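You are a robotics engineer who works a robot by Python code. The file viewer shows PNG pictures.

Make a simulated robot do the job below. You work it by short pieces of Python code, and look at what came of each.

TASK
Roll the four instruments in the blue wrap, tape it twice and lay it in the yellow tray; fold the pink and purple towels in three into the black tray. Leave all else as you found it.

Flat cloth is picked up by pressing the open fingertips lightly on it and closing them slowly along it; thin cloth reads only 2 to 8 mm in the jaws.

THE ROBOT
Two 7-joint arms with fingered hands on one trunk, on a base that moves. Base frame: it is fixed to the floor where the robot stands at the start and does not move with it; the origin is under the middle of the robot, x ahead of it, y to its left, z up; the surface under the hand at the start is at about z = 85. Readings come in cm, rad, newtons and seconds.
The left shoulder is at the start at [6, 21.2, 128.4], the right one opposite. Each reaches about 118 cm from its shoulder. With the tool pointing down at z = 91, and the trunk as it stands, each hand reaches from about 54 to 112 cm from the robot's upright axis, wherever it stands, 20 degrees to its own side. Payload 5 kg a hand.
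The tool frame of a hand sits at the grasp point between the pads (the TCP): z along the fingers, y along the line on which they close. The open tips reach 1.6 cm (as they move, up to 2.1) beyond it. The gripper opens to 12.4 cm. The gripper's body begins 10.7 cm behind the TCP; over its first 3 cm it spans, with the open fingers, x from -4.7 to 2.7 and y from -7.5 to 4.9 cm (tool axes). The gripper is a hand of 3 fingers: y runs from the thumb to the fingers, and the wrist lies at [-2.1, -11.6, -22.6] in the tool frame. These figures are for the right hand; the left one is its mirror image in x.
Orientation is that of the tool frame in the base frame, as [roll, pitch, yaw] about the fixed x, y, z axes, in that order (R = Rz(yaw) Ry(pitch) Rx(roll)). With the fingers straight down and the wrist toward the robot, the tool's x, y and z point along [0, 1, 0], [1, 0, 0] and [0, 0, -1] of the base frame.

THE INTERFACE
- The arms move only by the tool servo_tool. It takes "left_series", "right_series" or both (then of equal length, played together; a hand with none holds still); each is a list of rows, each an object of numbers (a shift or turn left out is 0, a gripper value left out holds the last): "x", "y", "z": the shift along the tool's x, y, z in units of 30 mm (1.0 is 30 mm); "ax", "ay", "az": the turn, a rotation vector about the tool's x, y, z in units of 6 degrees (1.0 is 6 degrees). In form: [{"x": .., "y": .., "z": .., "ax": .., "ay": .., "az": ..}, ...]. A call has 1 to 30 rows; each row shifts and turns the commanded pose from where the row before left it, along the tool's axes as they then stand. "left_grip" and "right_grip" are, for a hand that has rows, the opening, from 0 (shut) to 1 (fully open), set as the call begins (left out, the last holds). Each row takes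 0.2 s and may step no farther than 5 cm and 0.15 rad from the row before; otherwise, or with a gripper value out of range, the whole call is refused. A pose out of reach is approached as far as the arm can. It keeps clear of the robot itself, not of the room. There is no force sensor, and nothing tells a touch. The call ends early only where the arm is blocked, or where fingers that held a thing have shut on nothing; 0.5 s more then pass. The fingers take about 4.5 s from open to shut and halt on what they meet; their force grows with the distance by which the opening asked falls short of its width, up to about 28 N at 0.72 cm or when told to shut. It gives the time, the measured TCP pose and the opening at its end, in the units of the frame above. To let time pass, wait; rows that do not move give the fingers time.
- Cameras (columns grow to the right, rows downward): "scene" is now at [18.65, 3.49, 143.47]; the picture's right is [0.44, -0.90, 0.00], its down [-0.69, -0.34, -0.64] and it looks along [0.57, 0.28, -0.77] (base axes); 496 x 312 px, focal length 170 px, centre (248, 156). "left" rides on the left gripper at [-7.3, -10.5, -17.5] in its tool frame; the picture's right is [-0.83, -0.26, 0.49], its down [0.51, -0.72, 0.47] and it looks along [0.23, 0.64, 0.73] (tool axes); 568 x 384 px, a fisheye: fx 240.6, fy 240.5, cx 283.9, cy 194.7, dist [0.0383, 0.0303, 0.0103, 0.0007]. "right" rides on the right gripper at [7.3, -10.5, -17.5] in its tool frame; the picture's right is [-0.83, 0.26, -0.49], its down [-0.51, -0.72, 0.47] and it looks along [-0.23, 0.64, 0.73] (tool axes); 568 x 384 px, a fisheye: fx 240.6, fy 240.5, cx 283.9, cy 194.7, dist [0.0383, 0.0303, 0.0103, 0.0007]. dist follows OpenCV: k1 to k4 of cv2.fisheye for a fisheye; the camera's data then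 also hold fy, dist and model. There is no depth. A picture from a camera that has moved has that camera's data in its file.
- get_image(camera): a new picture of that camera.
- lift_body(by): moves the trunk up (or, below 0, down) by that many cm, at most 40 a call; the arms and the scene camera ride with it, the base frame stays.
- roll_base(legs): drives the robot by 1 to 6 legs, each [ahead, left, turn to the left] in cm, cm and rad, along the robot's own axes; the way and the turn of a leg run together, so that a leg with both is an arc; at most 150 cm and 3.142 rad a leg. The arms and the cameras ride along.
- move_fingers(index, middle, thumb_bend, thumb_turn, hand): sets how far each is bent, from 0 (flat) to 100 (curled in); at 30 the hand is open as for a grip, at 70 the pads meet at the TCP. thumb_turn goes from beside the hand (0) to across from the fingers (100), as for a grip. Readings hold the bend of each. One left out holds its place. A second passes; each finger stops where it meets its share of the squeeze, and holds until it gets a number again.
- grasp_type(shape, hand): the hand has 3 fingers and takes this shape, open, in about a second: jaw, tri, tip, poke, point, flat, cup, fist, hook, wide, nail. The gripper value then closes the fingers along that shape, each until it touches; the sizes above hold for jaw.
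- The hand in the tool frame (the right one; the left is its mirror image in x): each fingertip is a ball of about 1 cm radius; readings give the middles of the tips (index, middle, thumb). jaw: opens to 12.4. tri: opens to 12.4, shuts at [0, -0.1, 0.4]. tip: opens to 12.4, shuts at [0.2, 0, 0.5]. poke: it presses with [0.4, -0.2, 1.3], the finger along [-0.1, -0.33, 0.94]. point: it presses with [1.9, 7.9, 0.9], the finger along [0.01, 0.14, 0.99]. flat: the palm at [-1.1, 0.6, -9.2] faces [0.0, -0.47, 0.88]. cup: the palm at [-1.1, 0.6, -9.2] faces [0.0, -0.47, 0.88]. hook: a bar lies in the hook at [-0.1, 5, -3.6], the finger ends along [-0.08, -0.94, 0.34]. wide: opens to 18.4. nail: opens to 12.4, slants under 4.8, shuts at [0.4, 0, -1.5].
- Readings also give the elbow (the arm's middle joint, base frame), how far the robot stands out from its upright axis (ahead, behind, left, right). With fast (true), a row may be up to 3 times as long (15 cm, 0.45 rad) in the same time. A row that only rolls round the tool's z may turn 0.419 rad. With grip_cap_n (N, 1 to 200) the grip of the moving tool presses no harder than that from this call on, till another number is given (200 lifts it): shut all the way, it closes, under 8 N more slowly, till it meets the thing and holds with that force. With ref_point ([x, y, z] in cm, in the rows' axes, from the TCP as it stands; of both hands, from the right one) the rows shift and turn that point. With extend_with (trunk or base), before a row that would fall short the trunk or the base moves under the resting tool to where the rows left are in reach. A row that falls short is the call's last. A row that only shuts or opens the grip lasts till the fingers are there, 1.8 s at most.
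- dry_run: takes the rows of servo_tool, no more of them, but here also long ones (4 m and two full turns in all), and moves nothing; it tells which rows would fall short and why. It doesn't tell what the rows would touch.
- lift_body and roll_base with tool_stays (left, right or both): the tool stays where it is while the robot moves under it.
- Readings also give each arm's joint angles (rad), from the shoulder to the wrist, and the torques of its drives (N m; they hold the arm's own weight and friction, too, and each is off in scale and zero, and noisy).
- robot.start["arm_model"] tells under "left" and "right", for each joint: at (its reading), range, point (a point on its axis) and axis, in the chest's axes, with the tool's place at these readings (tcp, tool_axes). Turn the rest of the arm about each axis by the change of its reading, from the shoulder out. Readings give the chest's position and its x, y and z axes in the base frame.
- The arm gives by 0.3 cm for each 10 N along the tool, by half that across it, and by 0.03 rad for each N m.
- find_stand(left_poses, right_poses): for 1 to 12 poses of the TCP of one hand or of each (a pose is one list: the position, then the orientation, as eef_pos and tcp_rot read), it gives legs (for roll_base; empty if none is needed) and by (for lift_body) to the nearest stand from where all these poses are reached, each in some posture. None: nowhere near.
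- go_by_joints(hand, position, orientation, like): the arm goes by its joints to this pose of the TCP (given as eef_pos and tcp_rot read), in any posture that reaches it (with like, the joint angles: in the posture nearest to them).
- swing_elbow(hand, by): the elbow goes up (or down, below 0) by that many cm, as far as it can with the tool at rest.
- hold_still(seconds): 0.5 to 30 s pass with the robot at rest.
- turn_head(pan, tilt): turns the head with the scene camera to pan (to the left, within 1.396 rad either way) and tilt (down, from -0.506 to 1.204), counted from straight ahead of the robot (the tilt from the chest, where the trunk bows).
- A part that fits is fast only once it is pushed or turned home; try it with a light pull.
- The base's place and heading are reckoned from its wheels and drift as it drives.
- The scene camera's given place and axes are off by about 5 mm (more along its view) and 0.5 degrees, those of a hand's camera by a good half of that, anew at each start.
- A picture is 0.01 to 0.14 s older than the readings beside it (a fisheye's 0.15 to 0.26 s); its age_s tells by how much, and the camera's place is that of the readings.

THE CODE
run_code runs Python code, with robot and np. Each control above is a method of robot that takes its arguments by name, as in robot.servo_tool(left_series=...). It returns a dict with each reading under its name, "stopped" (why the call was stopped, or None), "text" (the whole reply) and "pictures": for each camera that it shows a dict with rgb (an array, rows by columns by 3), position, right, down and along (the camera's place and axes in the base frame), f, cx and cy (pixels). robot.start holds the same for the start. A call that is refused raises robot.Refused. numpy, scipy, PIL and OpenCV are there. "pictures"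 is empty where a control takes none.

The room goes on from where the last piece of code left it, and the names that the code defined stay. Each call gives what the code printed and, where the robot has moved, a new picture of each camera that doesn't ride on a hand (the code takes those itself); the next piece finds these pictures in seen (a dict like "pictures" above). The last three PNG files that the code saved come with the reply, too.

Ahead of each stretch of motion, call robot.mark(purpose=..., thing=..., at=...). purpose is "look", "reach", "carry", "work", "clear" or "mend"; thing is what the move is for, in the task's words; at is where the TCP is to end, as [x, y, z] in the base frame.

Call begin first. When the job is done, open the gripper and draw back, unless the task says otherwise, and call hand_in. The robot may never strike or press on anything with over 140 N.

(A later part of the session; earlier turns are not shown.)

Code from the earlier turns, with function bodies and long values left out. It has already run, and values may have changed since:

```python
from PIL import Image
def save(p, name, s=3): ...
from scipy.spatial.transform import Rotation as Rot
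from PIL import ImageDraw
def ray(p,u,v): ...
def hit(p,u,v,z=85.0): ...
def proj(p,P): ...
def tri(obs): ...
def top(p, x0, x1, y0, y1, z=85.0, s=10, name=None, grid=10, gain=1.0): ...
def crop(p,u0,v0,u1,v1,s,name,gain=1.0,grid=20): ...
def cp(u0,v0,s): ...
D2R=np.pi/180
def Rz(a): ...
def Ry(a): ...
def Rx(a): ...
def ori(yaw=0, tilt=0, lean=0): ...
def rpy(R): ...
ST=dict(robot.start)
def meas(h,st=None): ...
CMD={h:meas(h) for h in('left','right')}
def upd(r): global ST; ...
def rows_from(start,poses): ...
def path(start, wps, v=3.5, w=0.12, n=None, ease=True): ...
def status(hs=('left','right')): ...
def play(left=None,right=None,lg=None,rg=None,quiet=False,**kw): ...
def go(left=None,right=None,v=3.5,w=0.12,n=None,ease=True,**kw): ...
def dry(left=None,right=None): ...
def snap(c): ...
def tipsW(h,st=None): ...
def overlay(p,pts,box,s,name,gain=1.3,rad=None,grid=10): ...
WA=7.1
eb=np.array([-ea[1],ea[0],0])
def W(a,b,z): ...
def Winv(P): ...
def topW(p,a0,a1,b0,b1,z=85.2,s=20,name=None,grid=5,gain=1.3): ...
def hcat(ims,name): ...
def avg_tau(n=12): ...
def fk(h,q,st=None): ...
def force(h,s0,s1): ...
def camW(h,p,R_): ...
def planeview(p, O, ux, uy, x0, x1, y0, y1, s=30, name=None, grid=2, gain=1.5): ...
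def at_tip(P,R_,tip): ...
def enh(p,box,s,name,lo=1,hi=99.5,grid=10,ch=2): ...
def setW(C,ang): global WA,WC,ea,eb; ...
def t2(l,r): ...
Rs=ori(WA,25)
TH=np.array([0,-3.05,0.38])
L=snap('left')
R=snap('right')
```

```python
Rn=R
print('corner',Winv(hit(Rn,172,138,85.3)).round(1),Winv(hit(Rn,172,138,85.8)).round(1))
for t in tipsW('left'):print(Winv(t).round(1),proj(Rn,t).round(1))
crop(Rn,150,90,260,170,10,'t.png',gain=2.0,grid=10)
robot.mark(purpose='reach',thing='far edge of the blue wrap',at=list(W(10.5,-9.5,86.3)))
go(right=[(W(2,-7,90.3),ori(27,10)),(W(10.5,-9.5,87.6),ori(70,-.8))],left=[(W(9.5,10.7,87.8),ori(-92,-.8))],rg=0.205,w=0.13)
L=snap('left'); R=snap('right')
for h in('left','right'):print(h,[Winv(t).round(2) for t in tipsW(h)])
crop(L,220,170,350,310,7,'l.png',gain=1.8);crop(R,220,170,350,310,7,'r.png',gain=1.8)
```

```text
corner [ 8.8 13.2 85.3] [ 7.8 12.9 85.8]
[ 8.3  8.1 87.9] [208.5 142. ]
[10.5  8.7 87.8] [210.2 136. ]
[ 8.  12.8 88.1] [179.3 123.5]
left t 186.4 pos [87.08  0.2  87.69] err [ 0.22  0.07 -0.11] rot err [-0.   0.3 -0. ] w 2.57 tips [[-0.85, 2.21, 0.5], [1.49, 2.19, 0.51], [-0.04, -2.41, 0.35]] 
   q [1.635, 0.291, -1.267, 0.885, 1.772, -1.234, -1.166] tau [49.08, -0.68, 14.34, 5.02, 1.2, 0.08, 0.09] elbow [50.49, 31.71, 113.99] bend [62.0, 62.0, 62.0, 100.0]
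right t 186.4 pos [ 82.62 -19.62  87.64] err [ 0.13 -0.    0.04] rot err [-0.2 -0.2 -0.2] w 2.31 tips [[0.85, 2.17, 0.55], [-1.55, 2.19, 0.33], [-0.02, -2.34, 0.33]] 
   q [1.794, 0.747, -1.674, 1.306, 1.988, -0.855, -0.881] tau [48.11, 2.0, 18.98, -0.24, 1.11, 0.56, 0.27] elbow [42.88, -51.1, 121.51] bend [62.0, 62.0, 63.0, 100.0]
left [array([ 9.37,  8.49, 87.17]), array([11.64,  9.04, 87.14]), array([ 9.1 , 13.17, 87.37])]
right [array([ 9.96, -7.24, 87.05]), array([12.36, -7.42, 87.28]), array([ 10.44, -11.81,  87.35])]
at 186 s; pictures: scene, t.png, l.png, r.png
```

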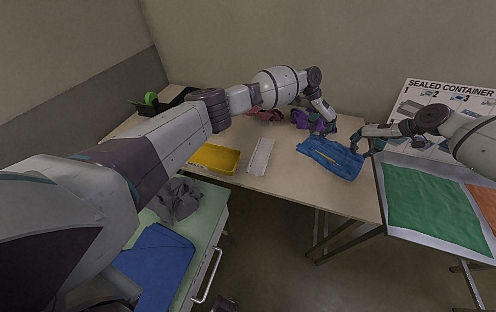

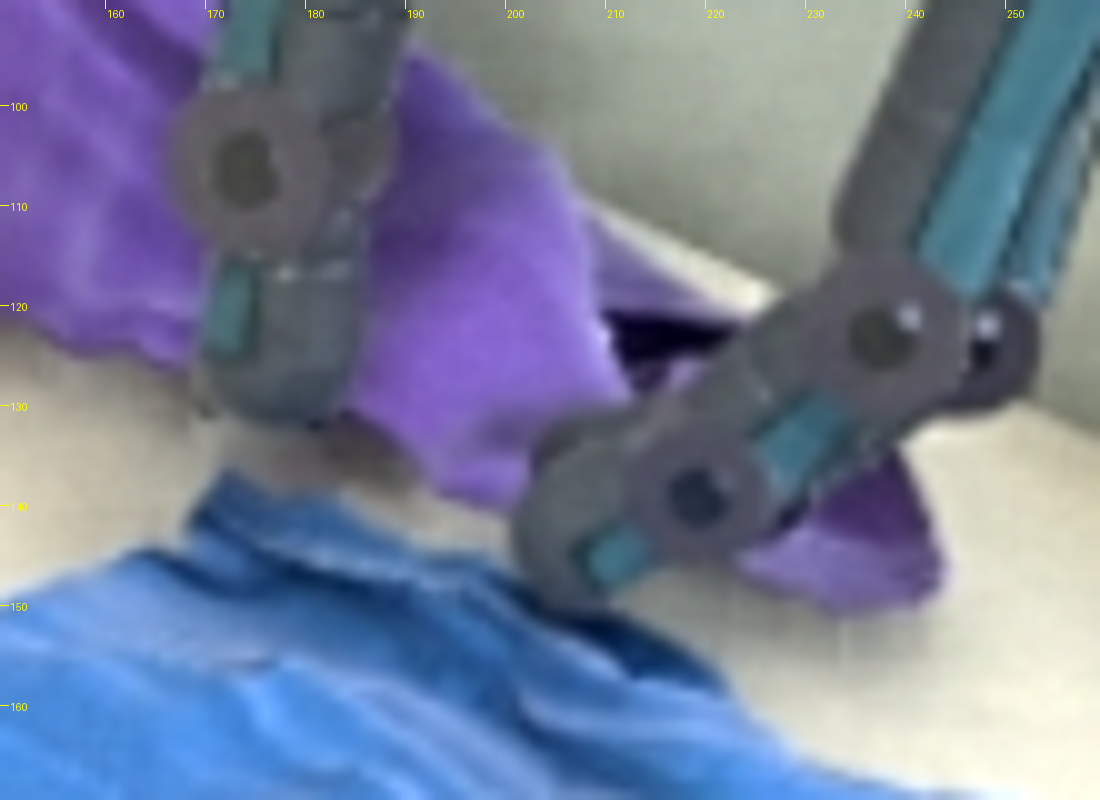

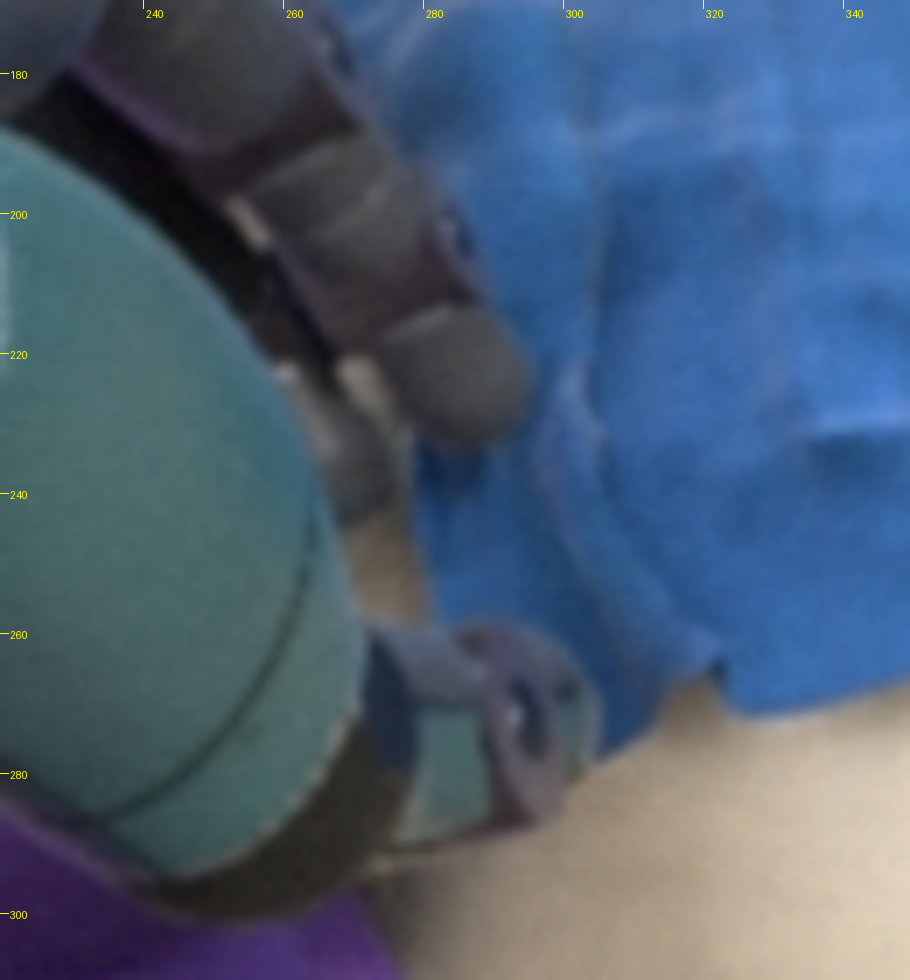

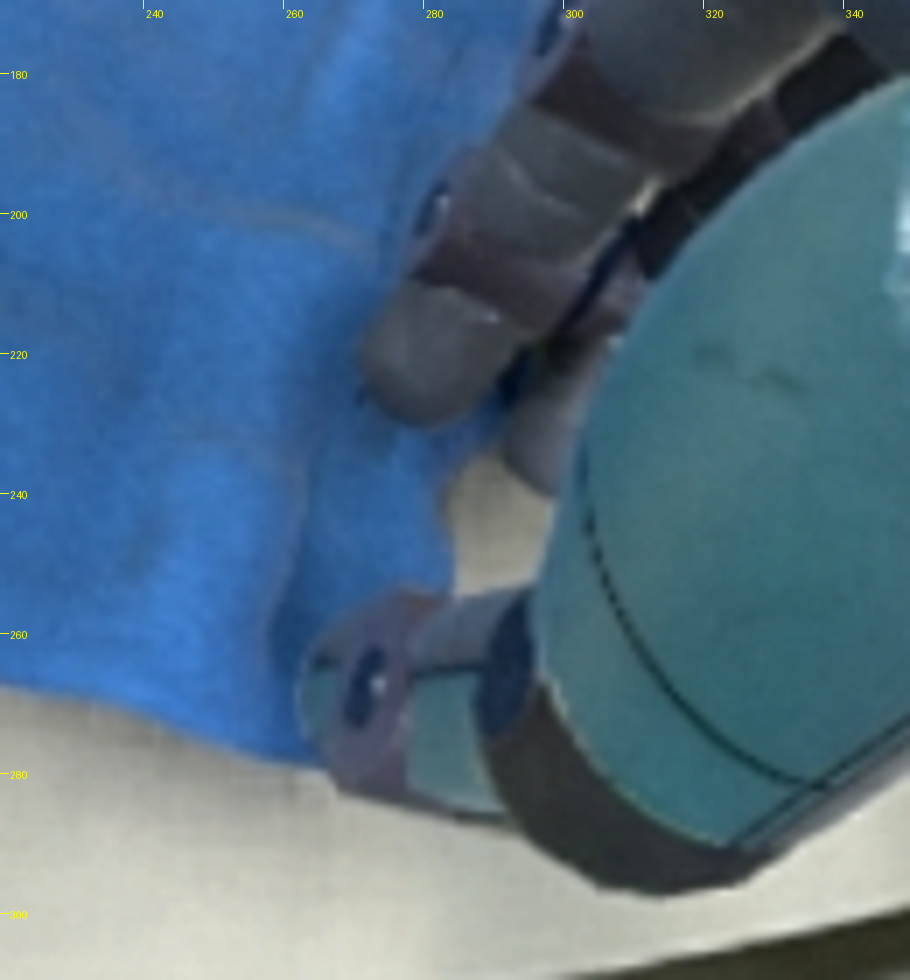

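```python
def landing(p,h,z=85.2,s=7,box=(220,170,350,310),name=None,dz=None):
    crop(p,*box,s,'tmp.png',gain=1.8);I=Image.open('tmp.png');D=ImageDraw.Draw(I)
    for t in tipsW(h):
        q=np.array([t[0],t[1],z]);u,v=proj(p,q);x,y=(u-box[0]+.5)*s,(v-box[1]+.5)*s
        D.ellipse([x-5,y-5,x+5,y+5],outline=(255,0,0),width=2)
        u,v=proj(p,t);x,y=(u-box[0]+.5)*s,(v-box[1]+.5)*s
        D.ellipse([x-3,y-3,x+3,y+3],outline=(0,255,0),width=2)
    if name:I.save(name)
    return I
hcat([landing(L,'left',s=5),landing(R,'right',s=5)],'t.png')
for uv in[(279,235),(281,258),(305,278),(313,272),(325,272),(350,267)]:print('L',uv,Winv(hit(L,*uv,85.2)).round(1))
for uv in[(283,240),(284,254),(291,235),(265,280),(240,272)]:print('R',uv,Winv(hit(R,*uv,85.2)).round(1))
```

```text
L (279, 235) [11.2  8.6 85.2]
L (281, 258) [11.1 11.2 85.2]
L (305, 278) [ 8.8 13.7 85.2]
L (313, 272) [ 8.  13.3 85.2]
L (325, 272) [ 6.8 13.5 85.2]
L (350, 267) [ 4.5 13.6 85.2]
R (283, 240) [11.2 -7.9 85.2]
R (284, 254) [11.7 -9.3 85.2]
R (291, 235) [12.  -7.  85.2]
R (265, 280) [ 10.4 -12.5  85.2]
R (240, 272) [  7.9 -12.7  85.2]
at 186 s; pictures: tmp.png, t.png
```

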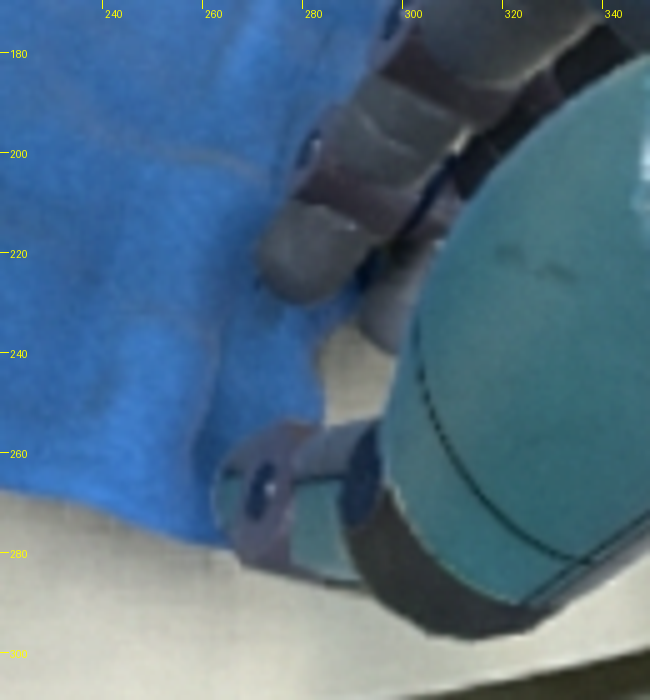

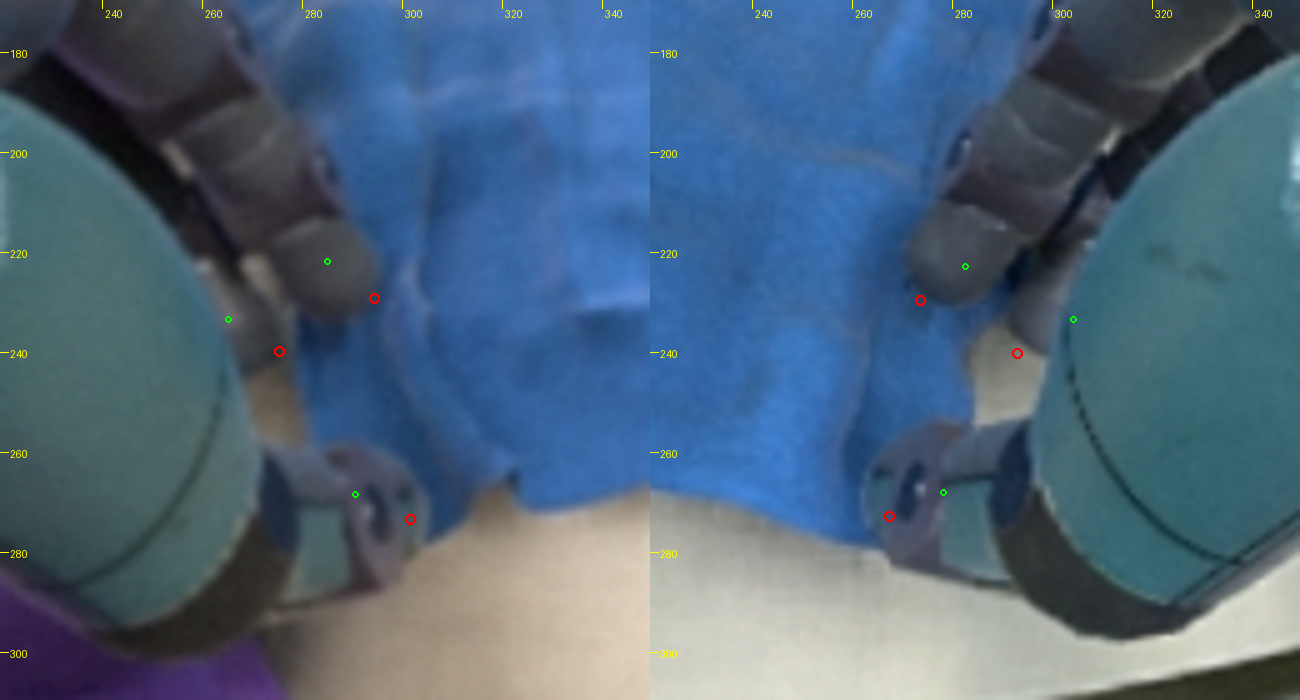

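```python
s0=dict(ST)
go(left=[(W(10.0,10.6,86.35),ori(-92,-.8))],right=[(W(10.5,-9.5,86.28),ori(70,-.8))],n=3)
print(force('left',s0,ST),force('right',s0,ST))
for h in('left','right'):print(h,[Winv(t).round(2) for t in tipsW(h)])
```

```text
left t 187.3 pos [87.44 -0.15 86.36] err [ 0.13 -0.05  0.01] rot err [-0.   0.3 -0.1] w 2.57 tips [[-0.85, 2.21, 0.5], [1.49, 2.19, 0.51], [-0.04, -2.41, 0.35]] 
   q [1.623, 0.265, -1.262, 0.836, 1.77, -1.23, -1.197] tau [45.66, 0.49, 12.36, 4.52, 0.9, 0.02, 0.35] elbow [50.58, 30.5, 113.5] bend [62.0, 62.0, 62.0, 100.0]
right t 187.3 pos [ 82.59 -19.6   86.54] err [0.1  0.02 0.26] rot err [ 0.  -0.2 -0.2] w 2.31 tips [[0.85, 2.17, 0.55], [-1.55, 2.19, 0.33], [-0.02, -2.34, 0.33]] 
   q [1.773, 0.742, -1.667, 1.293, 1.986, -0.846, -0.894] tau [45.71, 1.7, 17.28, 1.0, 1.07, 0.24, 0.13] elbow [42.9, -50.81, 120.78] bend [62.0, 62.0, 63.0, 100.0]
[0.5 0.3 3.7] [ 0.8 -0.7  3. ]
left [array([ 9.81,  8.24, 85.84]), array([12.08,  8.8 , 85.81]), array([ 9.54, 12.92, 86.04])]
right [array([ 9.93, -7.23, 85.96]), array([12.32, -7.41, 86.19]), array([ 10.41, -11.79,  86.24])]
at 187 s; pictures: scene
```

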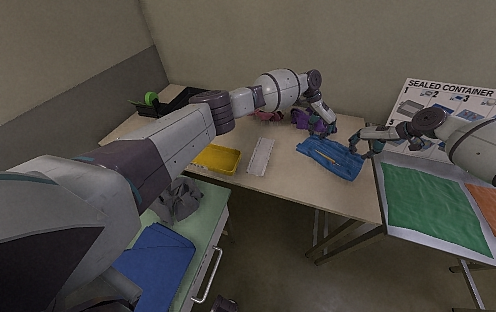

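```python
robot.mark(purpose='work',thing='far edge of the blue wrap',at=list(W(8.5,10.6,89)))
pl=(W(10.0,10.6,86.27),ori(-92,-.8));pr=(W(10.5,-9.5,86.2),ori(70,-.8))
play(left=[pl]*2,right=[pr]*2,lg=0,rg=0,grip_cap_n=14)
go(left=[(W(8.8,10.6,89.3),ori(-92,-.8))],right=[(W(9.3,-9.6,89.2),ori(70,-.8))],v=1.5)
L=snap('left'); R=snap('right')
save(L,'l.png',2); save(R,'r.png',2)
```

```text
left t 189.4 pos [87.46 -0.2  86.39] err [ 0.15 -0.1   0.12] rot err [-0.1  0.3 -0.1] w 0.0 tips [[-0.86, 1.01, 0.43], [1.56, 0.14, 0.27], [0.07, -0.8, 0.32]] 
   q [1.625, 0.265, -1.26, 0.833, 1.77, -1.232, -1.199] tau [45.14, 0.91, 12.06, 4.14, 0.49, 0.03, 0.12] elbow [50.6, 30.41, 113.49] bend [69.0, 72.0, 70.0, 100.0]
right t 189.4 pos [ 82.53 -19.54  86.44] err [0.04 0.08 0.24] rot err [-0.2 -0.2 -0.2] w 0.0 tips [[1.04, 0.22, 0.44], [-1.53, 0.27, 0.39], [-0.19, -0.66, 0.38]] 
   q [1.773, 0.74, -1.667, 1.293, 1.983, -0.846, -0.892] tau [46.89, 3.35, 16.36, -0.87, 0.35, 0.53, 0.28] elbow [42.91, -50.81, 120.69] bend [70.0, 71.0, 70.0, 100.0]
left t 191.6 pos [86.26  0.19 89.05] err [ 0.1  -0.03 -0.25] rot err [ 0.1  0.3 -0. ] w 0.0 tips [[-0.9, 0.92, 0.56], [1.56, 0.14, 0.27], [0.13, -0.58, 0.32]] 
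   q [1.635, 0.319, -1.253, 0.949, 1.756, -1.243, -1.122] tau [48.06, 0.1, 14.31, 5.09, 1.02, 0.2, 0.21] elbow [50.3, 32.9, 114.09] bend [69.0, 72.0, 70.0, 100.0]
right t 191.6 pos [ 81.33 -19.42  89.18] err [ 0.02 -0.02 -0.02] rot err [-0.1 -0.1 -0.1] w 0.0 tips [[0.76, 0.24, 0.47], [-1.67, 0.54, 0.5], [-0.22, -1.01, 0.41]] 
   q [1.822, 0.777, -1.686, 1.37, 1.972, -0.85, -0.836] tau [48.26, 2.2, 20.07, 0.32, 1.04, 0.45, 0.07] elbow [42.21, -52.19, 122.5] bend [70.0, 71.0, 70.0, 100.0]
at 192 s; pictures: scene, l.png, r.png
```

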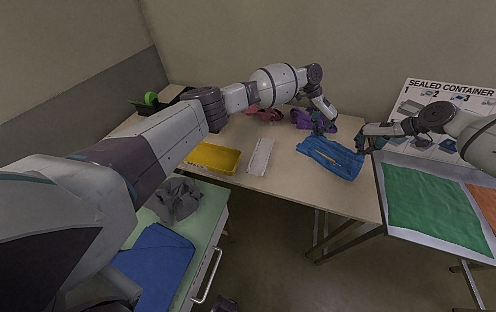

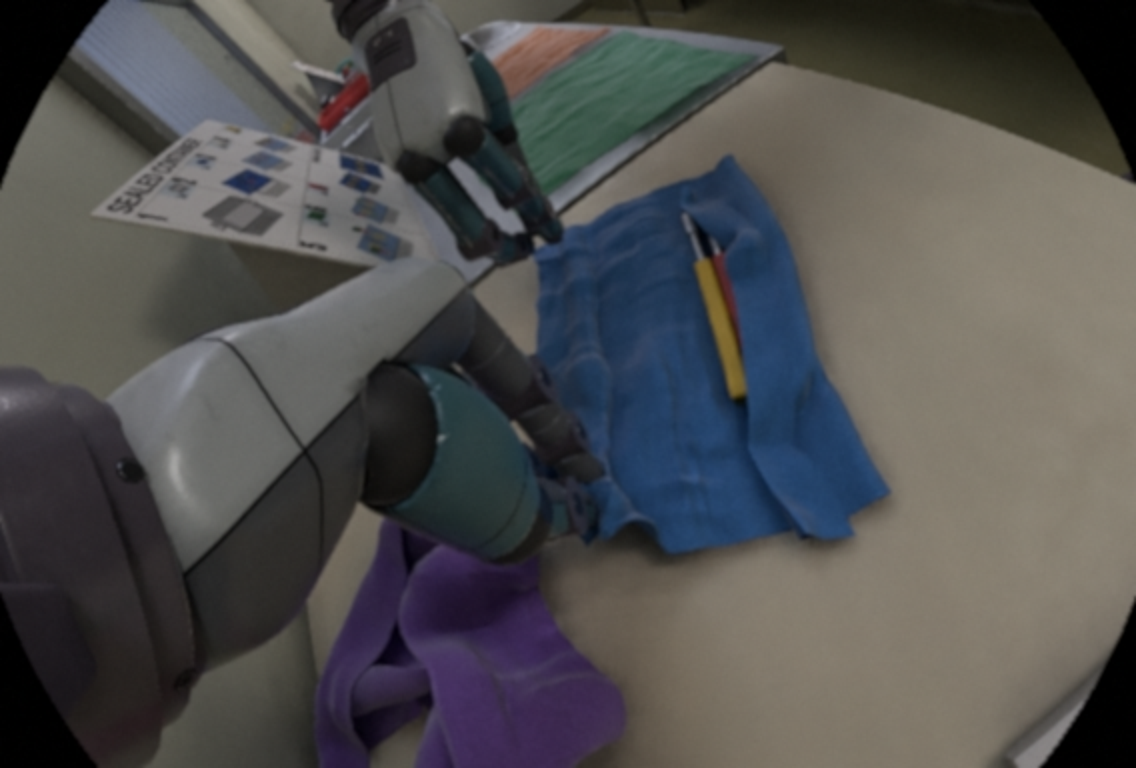

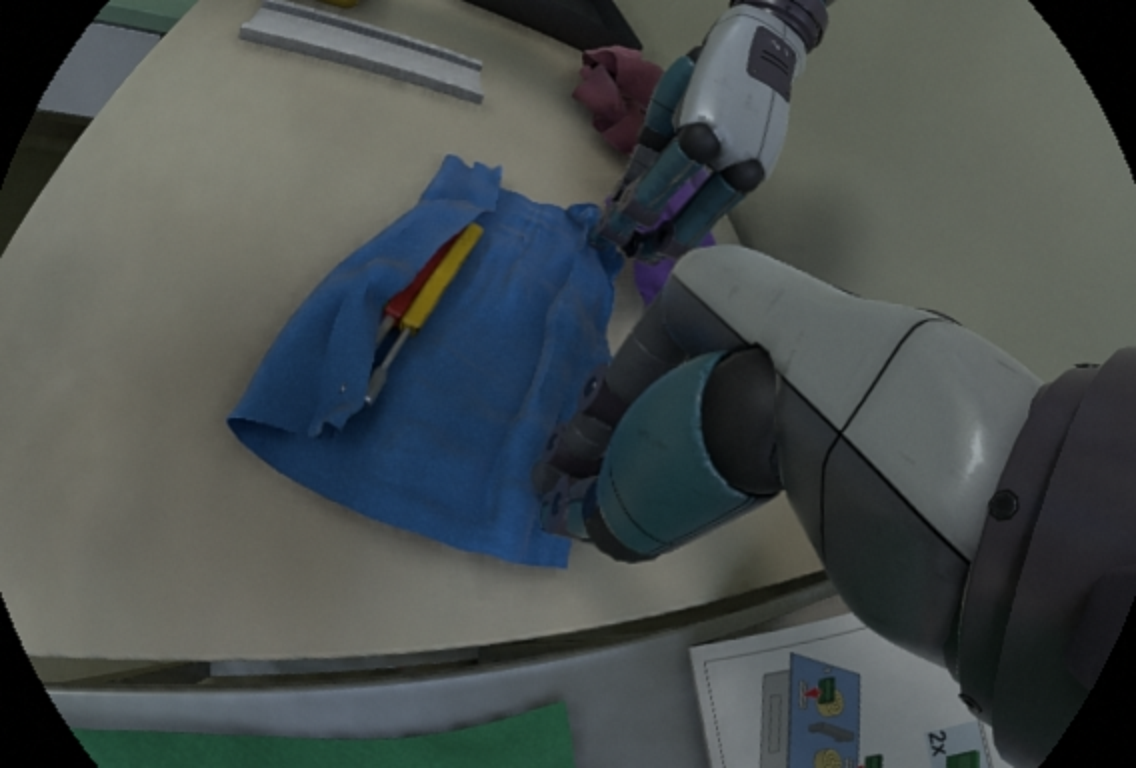

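```python
hcat([topW(R,-8,16,-16,17,85.3,22)],'t.png')
for uv in[(284,283),(285,272),(262,281),(240,276)]:print('R',uv,Winv(hit(R,*uv,85.2)).round(1))
```

```text
R (284, 283) [ 11.8 -11.7  85.2]
R (285, 272) [ 11.7 -10.6  85.2]
R (262, 281) [  9.4 -12.4  85.2]
R (240, 276) [  7.1 -12.7  85.2]
at 192 s; pictures: t.png
```

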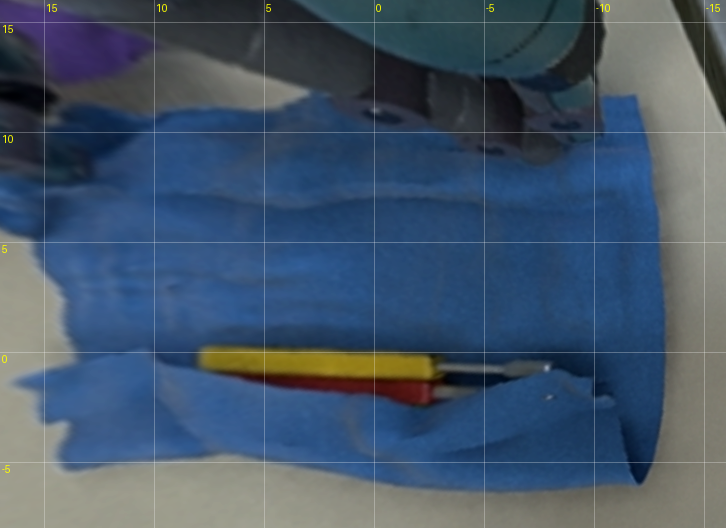

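```python
robot.mark(purpose='mend',thing='far edge of the blue wrap',at=list(W(10.4,-8.9,86.2)))
Rr=ori(70,0);Rl=ori(-92,-.8)
go(right=[(W(10.3,-8.9,87.6),Rr),(W(10.4,-8.9,86.18),Rr)],left=[(W(8.8,9.6,88.6),Rl)],rg=0.215,n=5)
print(force('right',s0,ST),[Winv(t).round(2) for t in tipsW('right')])
play(right=[CMD['right']]*2,rg=0,grip_cap_n=14)
robot.mark(purpose='work',thing='far edge of the blue wrap',at=list(W(8.5,-9,89)))
go(left=[(W(8.3,9.9,89.8),Rl)],right=[(W(9.0,-9.0,89.6),Rr)],v=1.5)
L=snap('left'); R=snap('right')
save(L,'l.png',2); save(R,'r.png',2)
```

```text
left t 194.2 pos [85.96 -0.74 88.35] err [ 0.07  0.01 -0.25] rot err [ 0.1  0.2 -0. ] w 0.0 tips [[-0.9, 0.92, 0.56], [1.56, 0.14, 0.27], [0.13, -0.58, 0.32]] 
   q [1.641, 0.311, -1.279, 0.951, 1.766, -1.22, -1.115] tau [48.9, -0.19, 16.0, 5.61, 1.07, 0.44, 0.12] elbow [50.41, 32.5, 114.0] bend [69.0, 72.0, 70.0, 100.0]
right t 194.2 pos [ 82.62 -18.99  86.45] err [0.07 0.02 0.27] rot err [-0.2 -0.  -0.2] w 2.89 tips [[0.74, 2.29, 0.54], [-1.61, 2.29, 0.55], [-0.01, -2.38, 0.24]] 
   q [1.782, 0.738, -1.674, 1.299, 1.997, -0.834, -0.894] tau [45.1, 2.82, 18.73, 0.55, 0.33, 0.37, 0.25] elbow [43.0, -50.8, 120.7] bend [62.0, 61.0, 61.0, 100.0]
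[-0.5  1.3  3.1] [array([ 9.92, -6.52, 85.9 ]), array([12.26, -6.72, 85.89]), array([ 10.26, -11.23,  86.22])]
right t 195.1 pos [ 82.6  -18.99  86.22] err [0.05 0.02 0.04] rot err [-0.2 -0.  -0.2] w 1.77 tips [[0.77, 1.19, 0.22], [-1.59, 1.55, 0.3], [0.02, -0.7, -0.01]] 
   q [1.78, 0.738, -1.676, 1.299, 1.998, -0.831, -0.895] tau [48.42, 2.07, 17.86, 0.86, 0.83, 0.45, 0.3] elbow [43.0, -50.8, 120.6] bend [70.0, 68.0, 65.0, 100.0]
left t 196.4 pos [85.63 -0.43 89.5 ] err [ 0.14 -0.1  -0.3 ] rot err [ 0.   0.3 -0. ] w 0.0 tips [[-0.9, 0.92, 0.56], [1.56, 0.14, 0.27], [0.13, -0.58, 0.32]] 
   q [1.646, 0.33, -1.272, 0.988, 1.765, -1.229, -1.094] tau [47.32, 1.31, 16.48, 3.85, 0.87, 0.36, 0.07] elbow [50.3, 33.5, 114.3] bend [69.0, 72.0, 70.0, 100.0]
right t 196.4 pos [ 81.23 -18.75  89.57] err [ 0.05 -0.01 -0.03] rot err [-0.2 -0.  -0.2] w 0.62 tips [[0.82, 1.11, 0.42], [-1.59, 0.93, 0.3], [0.14, -0.63, 0.15]] 
   q [1.819, 0.778, -1.67, 1.382, 1.965, -0.848, -0.824] tau [48.39, 0.55, 18.89, 0.3, 1.36, 0.36, 0.22] elbow [42.1, -52.18, 122.31] bend [70.0, 71.0, 72.0, 100.0]
at 197 s; pictures: scene, l.png, r.png
```

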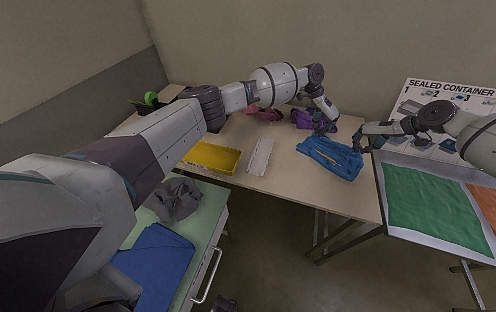

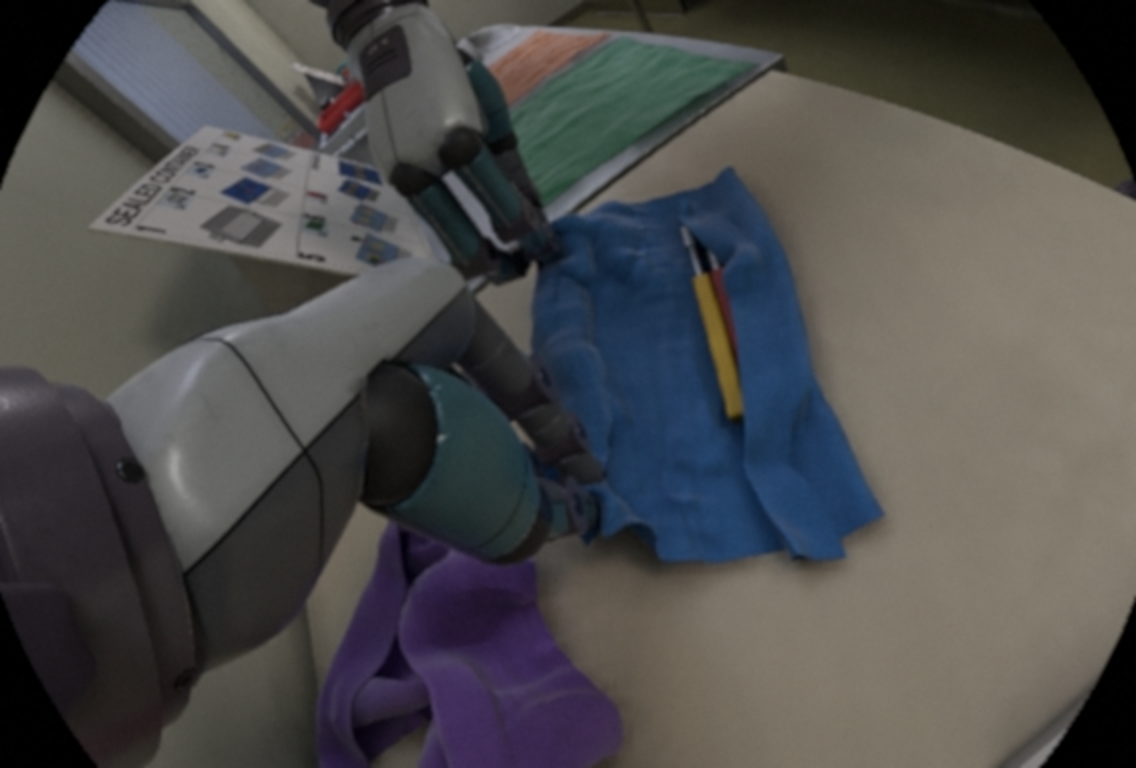

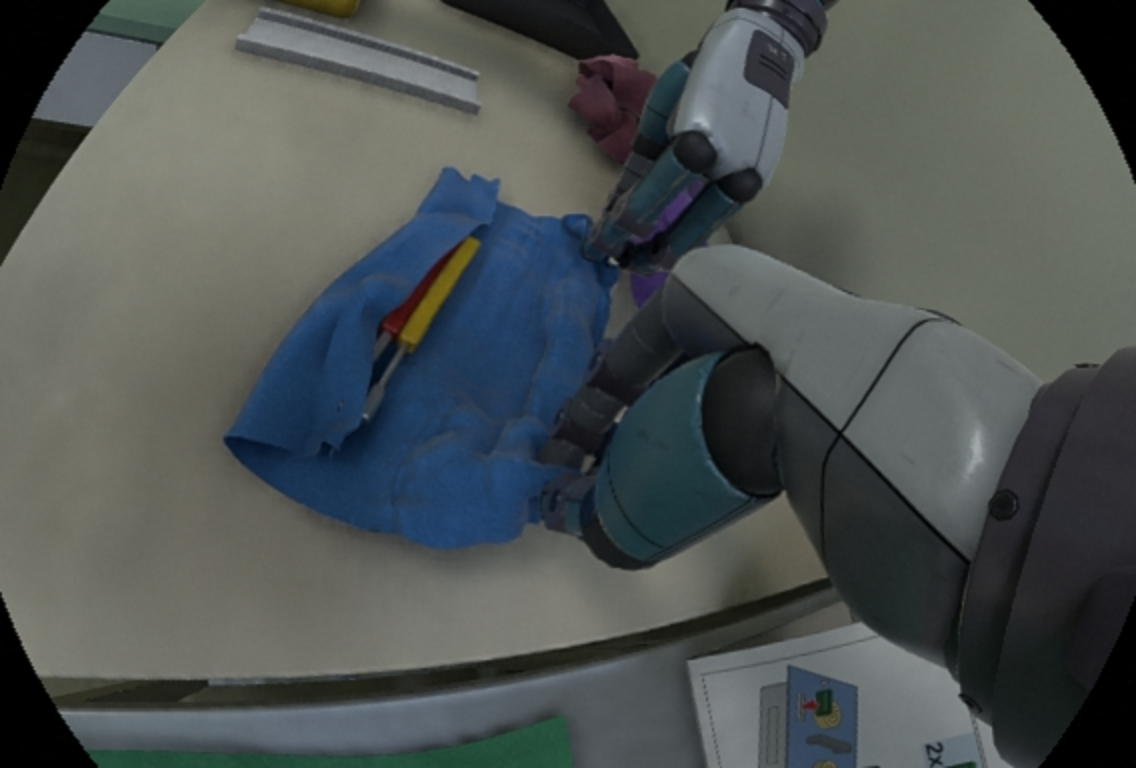

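```python
def pitchW(R_,deg): return Rot.from_rotvec(-eb*deg*D2R).as_matrix()@R_   # >0: fingers point away (+a)
robot.mark(purpose='work',thing='blue wrap',at=list(W(-8,0,87.5)))
Lw=[];Rw=[]
for th,pt in((50,4),(80,11),(110,18),(140,25),(162,30)):
    c,s_=np.cos(th*D2R),np.sin(th*D2R)
    Lw.append((W(0.8+8.9*c,9.9,86.8+8.3*s_),pitchW(Rl,pt)));Rw.append((W(0.1+8.9*c,-9.1,86.6+8.3*s_),pitchW(Rr,pt)))
dry(left=Lw,right=Rw)
go(left=Lw,right=Rw,v=1.8)
L=snap('left'); R=snap('right')
save(L,'l.png',2); save(R,'r.png',2)
```

```text
every row is in reach
left fingertips at the last pose, as now bent (base frame): [[69.7, 2.9, 88.3], [71.8, 3.7, 89.7], [70.5, 4.4, 88.9]]
right fingertips at the last pose, as now bent (base frame): [[64.4, -13.0, 88.5], [66.2, -14.0, 89.8], [64.3, -14.8, 88.9]]
left t 200.3 pos [70.24  3.83 89.19] err [ 0.15 -0.06 -0.17] rot err [-0.1  0.1 -0.4] w 0.0 tips [[-0.95, 1.01, 0.59], [1.56, 0.14, 0.27], [0.13, -0.58, 0.32]] 
   q [1.415, 0.827, -1.29, 1.901, 1.283, -0.67, -0.812] tau [33.14, 7.63, 18.82, 5.01, 0.46, 1.15, 0.21] elbow [36.2, 54.0, 110.71] bend [69.0, 72.0, 70.0, 100.0]
right t 200.3 pos [ 64.44 -14.22  89.23] err [0.04 0.03 0.07] rot err [ 0.   0.1 -0. ] w 0.2 tips [[0.8, 1.03, 0.52], [-1.65, 0.57, 0.19], [0.16, -0.58, 0.19]] 
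   q [1.749, 1.045, -1.77, 2.173, 0.6, -0.649, 0.169] tau [31.85, 2.31, 16.96, 5.89, -0.66, 0.72, 0.37] elbow [32.3, -60.8, 121.6] bend [70.0, 71.0, 71.0, 100.0]
at 200 s; pictures: scene, l.png, r.png
```

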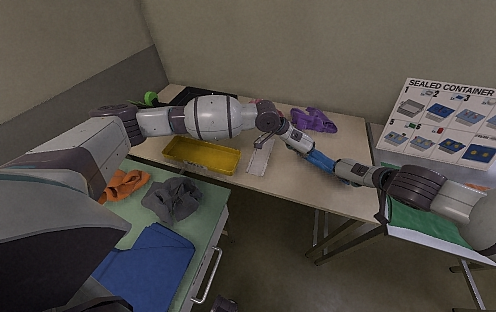

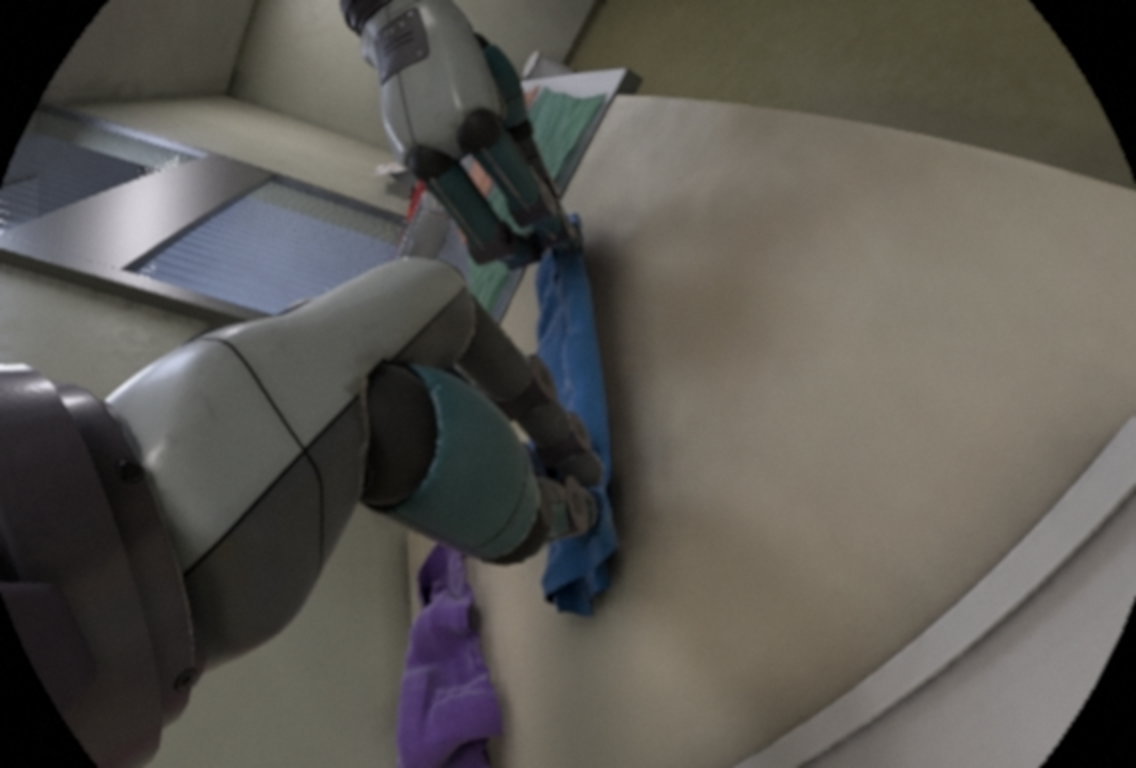

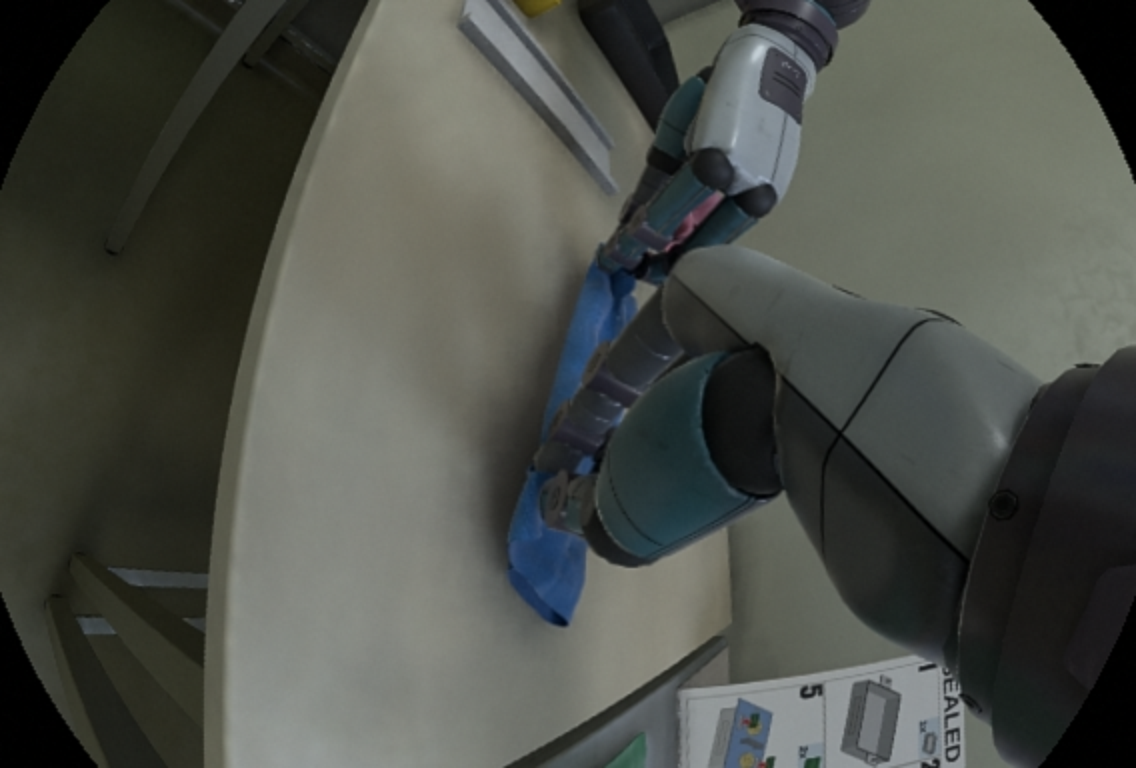

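```python
S=snap('scene')
hcat([topW(L,-16,8,-16,17,85.6,17),topW(R,-16,8,-16,17,85.6,17)],'t.png')
hcat([Image.fromarray(np.clip(L['rgb'][95:320,250:330]*1.8,0,255).astype(np.uint8)).resize((400,1125),Image.BICUBIC),Image.fromarray(np.clip(R['rgb'][100:325,240:340]*1.8,0,255).astype(np.uint8)).resize((500,1125),Image.BICUBIC)],'l.png')
crop(S,280,120,380,200,8,'s.png',gain=1.6)
```

```text
at 200 s; pictures: t.png, l.png, s.png
```

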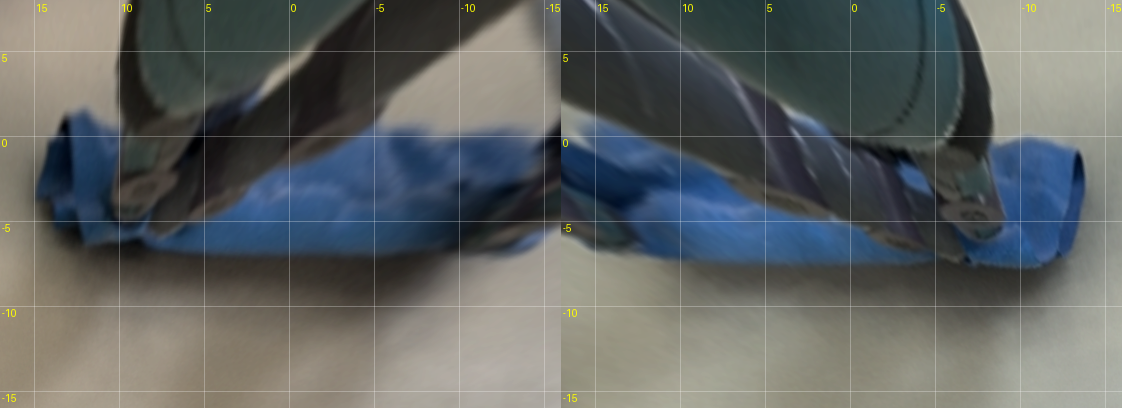

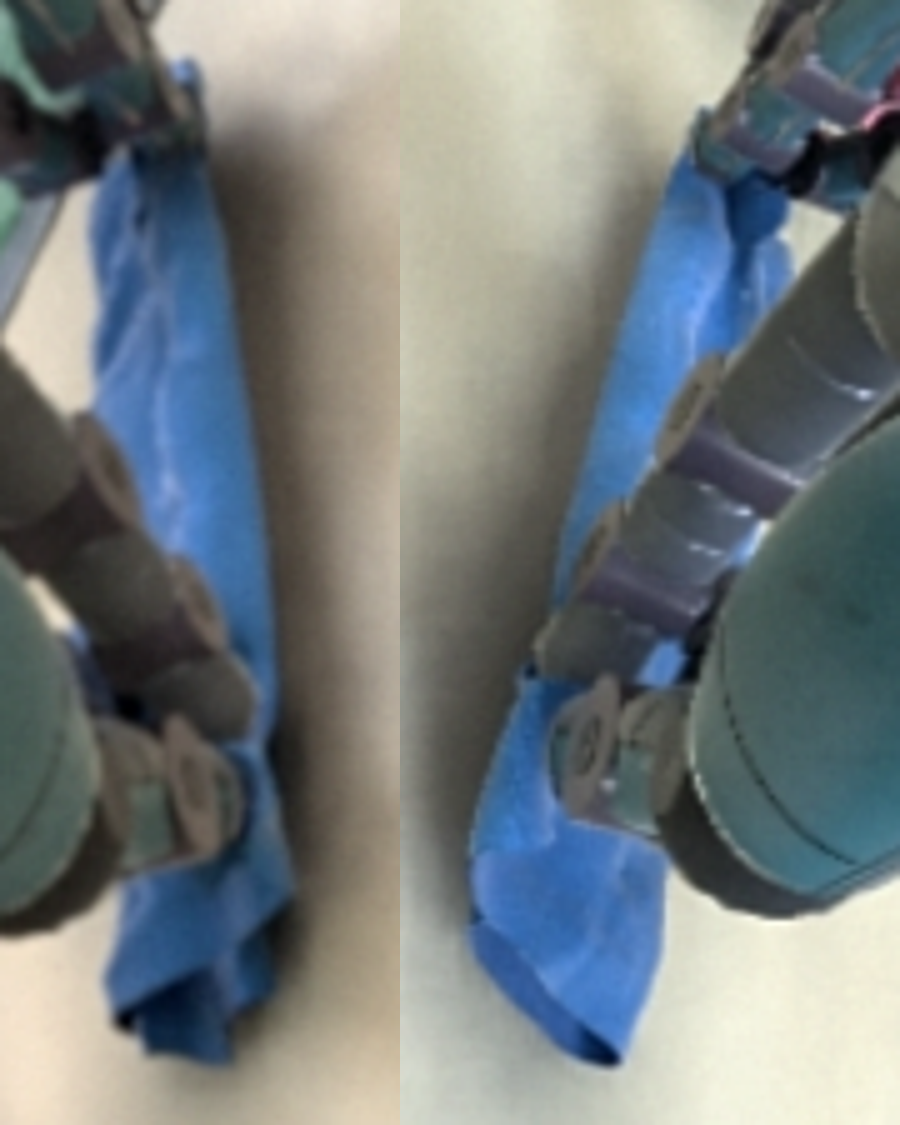

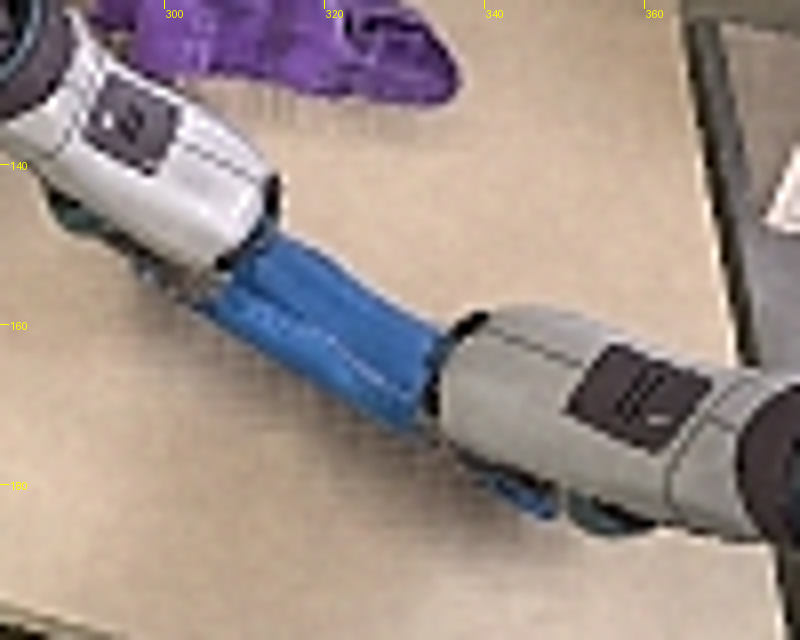

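```python
enh(L,(255,100,325,215),10,'l.png',grid=10)
enh(R,(255,115,330,225),10,'r.png',grid=10)
enh(R,(240,215,310,320),10,'t.png',grid=10)
print(Winv(L['position']),Winv(R['position']))
for n,p,uv in[('L near',L,(300,170)),('L line',L,(282,170)),('L far',L,(269,165)),('R near',R,(281,180)),('R line',R,(298,165))]:
    print(n,[Winv(hit(p,*uv,z)).round(1) for z in(86,87,88,89)])
```

```text
[-24.51452028  18.2836339   99.66      ] [-24.21260014 -18.93585219 100.34      ]
L near [array([-7.8,  0.3, 86. ]), array([-9. ,  1.6, 87. ]), array([-10.2,   2.9,  88. ]), array([-11.5,   4.3,  89. ])]
L line [array([-4. , -2.6, 86. ]), array([-5.5, -1.1, 87. ]), array([-7. ,  0.5, 88. ]), array([-8.5,  2. , 89. ])]
L far [array([-0.6, -6.2, 86. ]), array([-2.3, -4.5, 87. ]), array([-4.1, -2.7, 88. ]), array([-5.8, -0.9, 89. ])]
R near [array([-7.7,  0.4, 86. ]), array([-8.8, -0.9, 87. ]), array([-10. ,  -2.3,  88. ]), array([-11.1,  -3.6,  89. ])]
R line [array([-5. ,  5.9, 86. ]), array([-6.3,  4.1, 87. ]), array([-7.7,  2.4, 88. ]), array([-9. ,  0.7, 89. ])]
at 200 s; pictures: l.png, r.png, t.png
```

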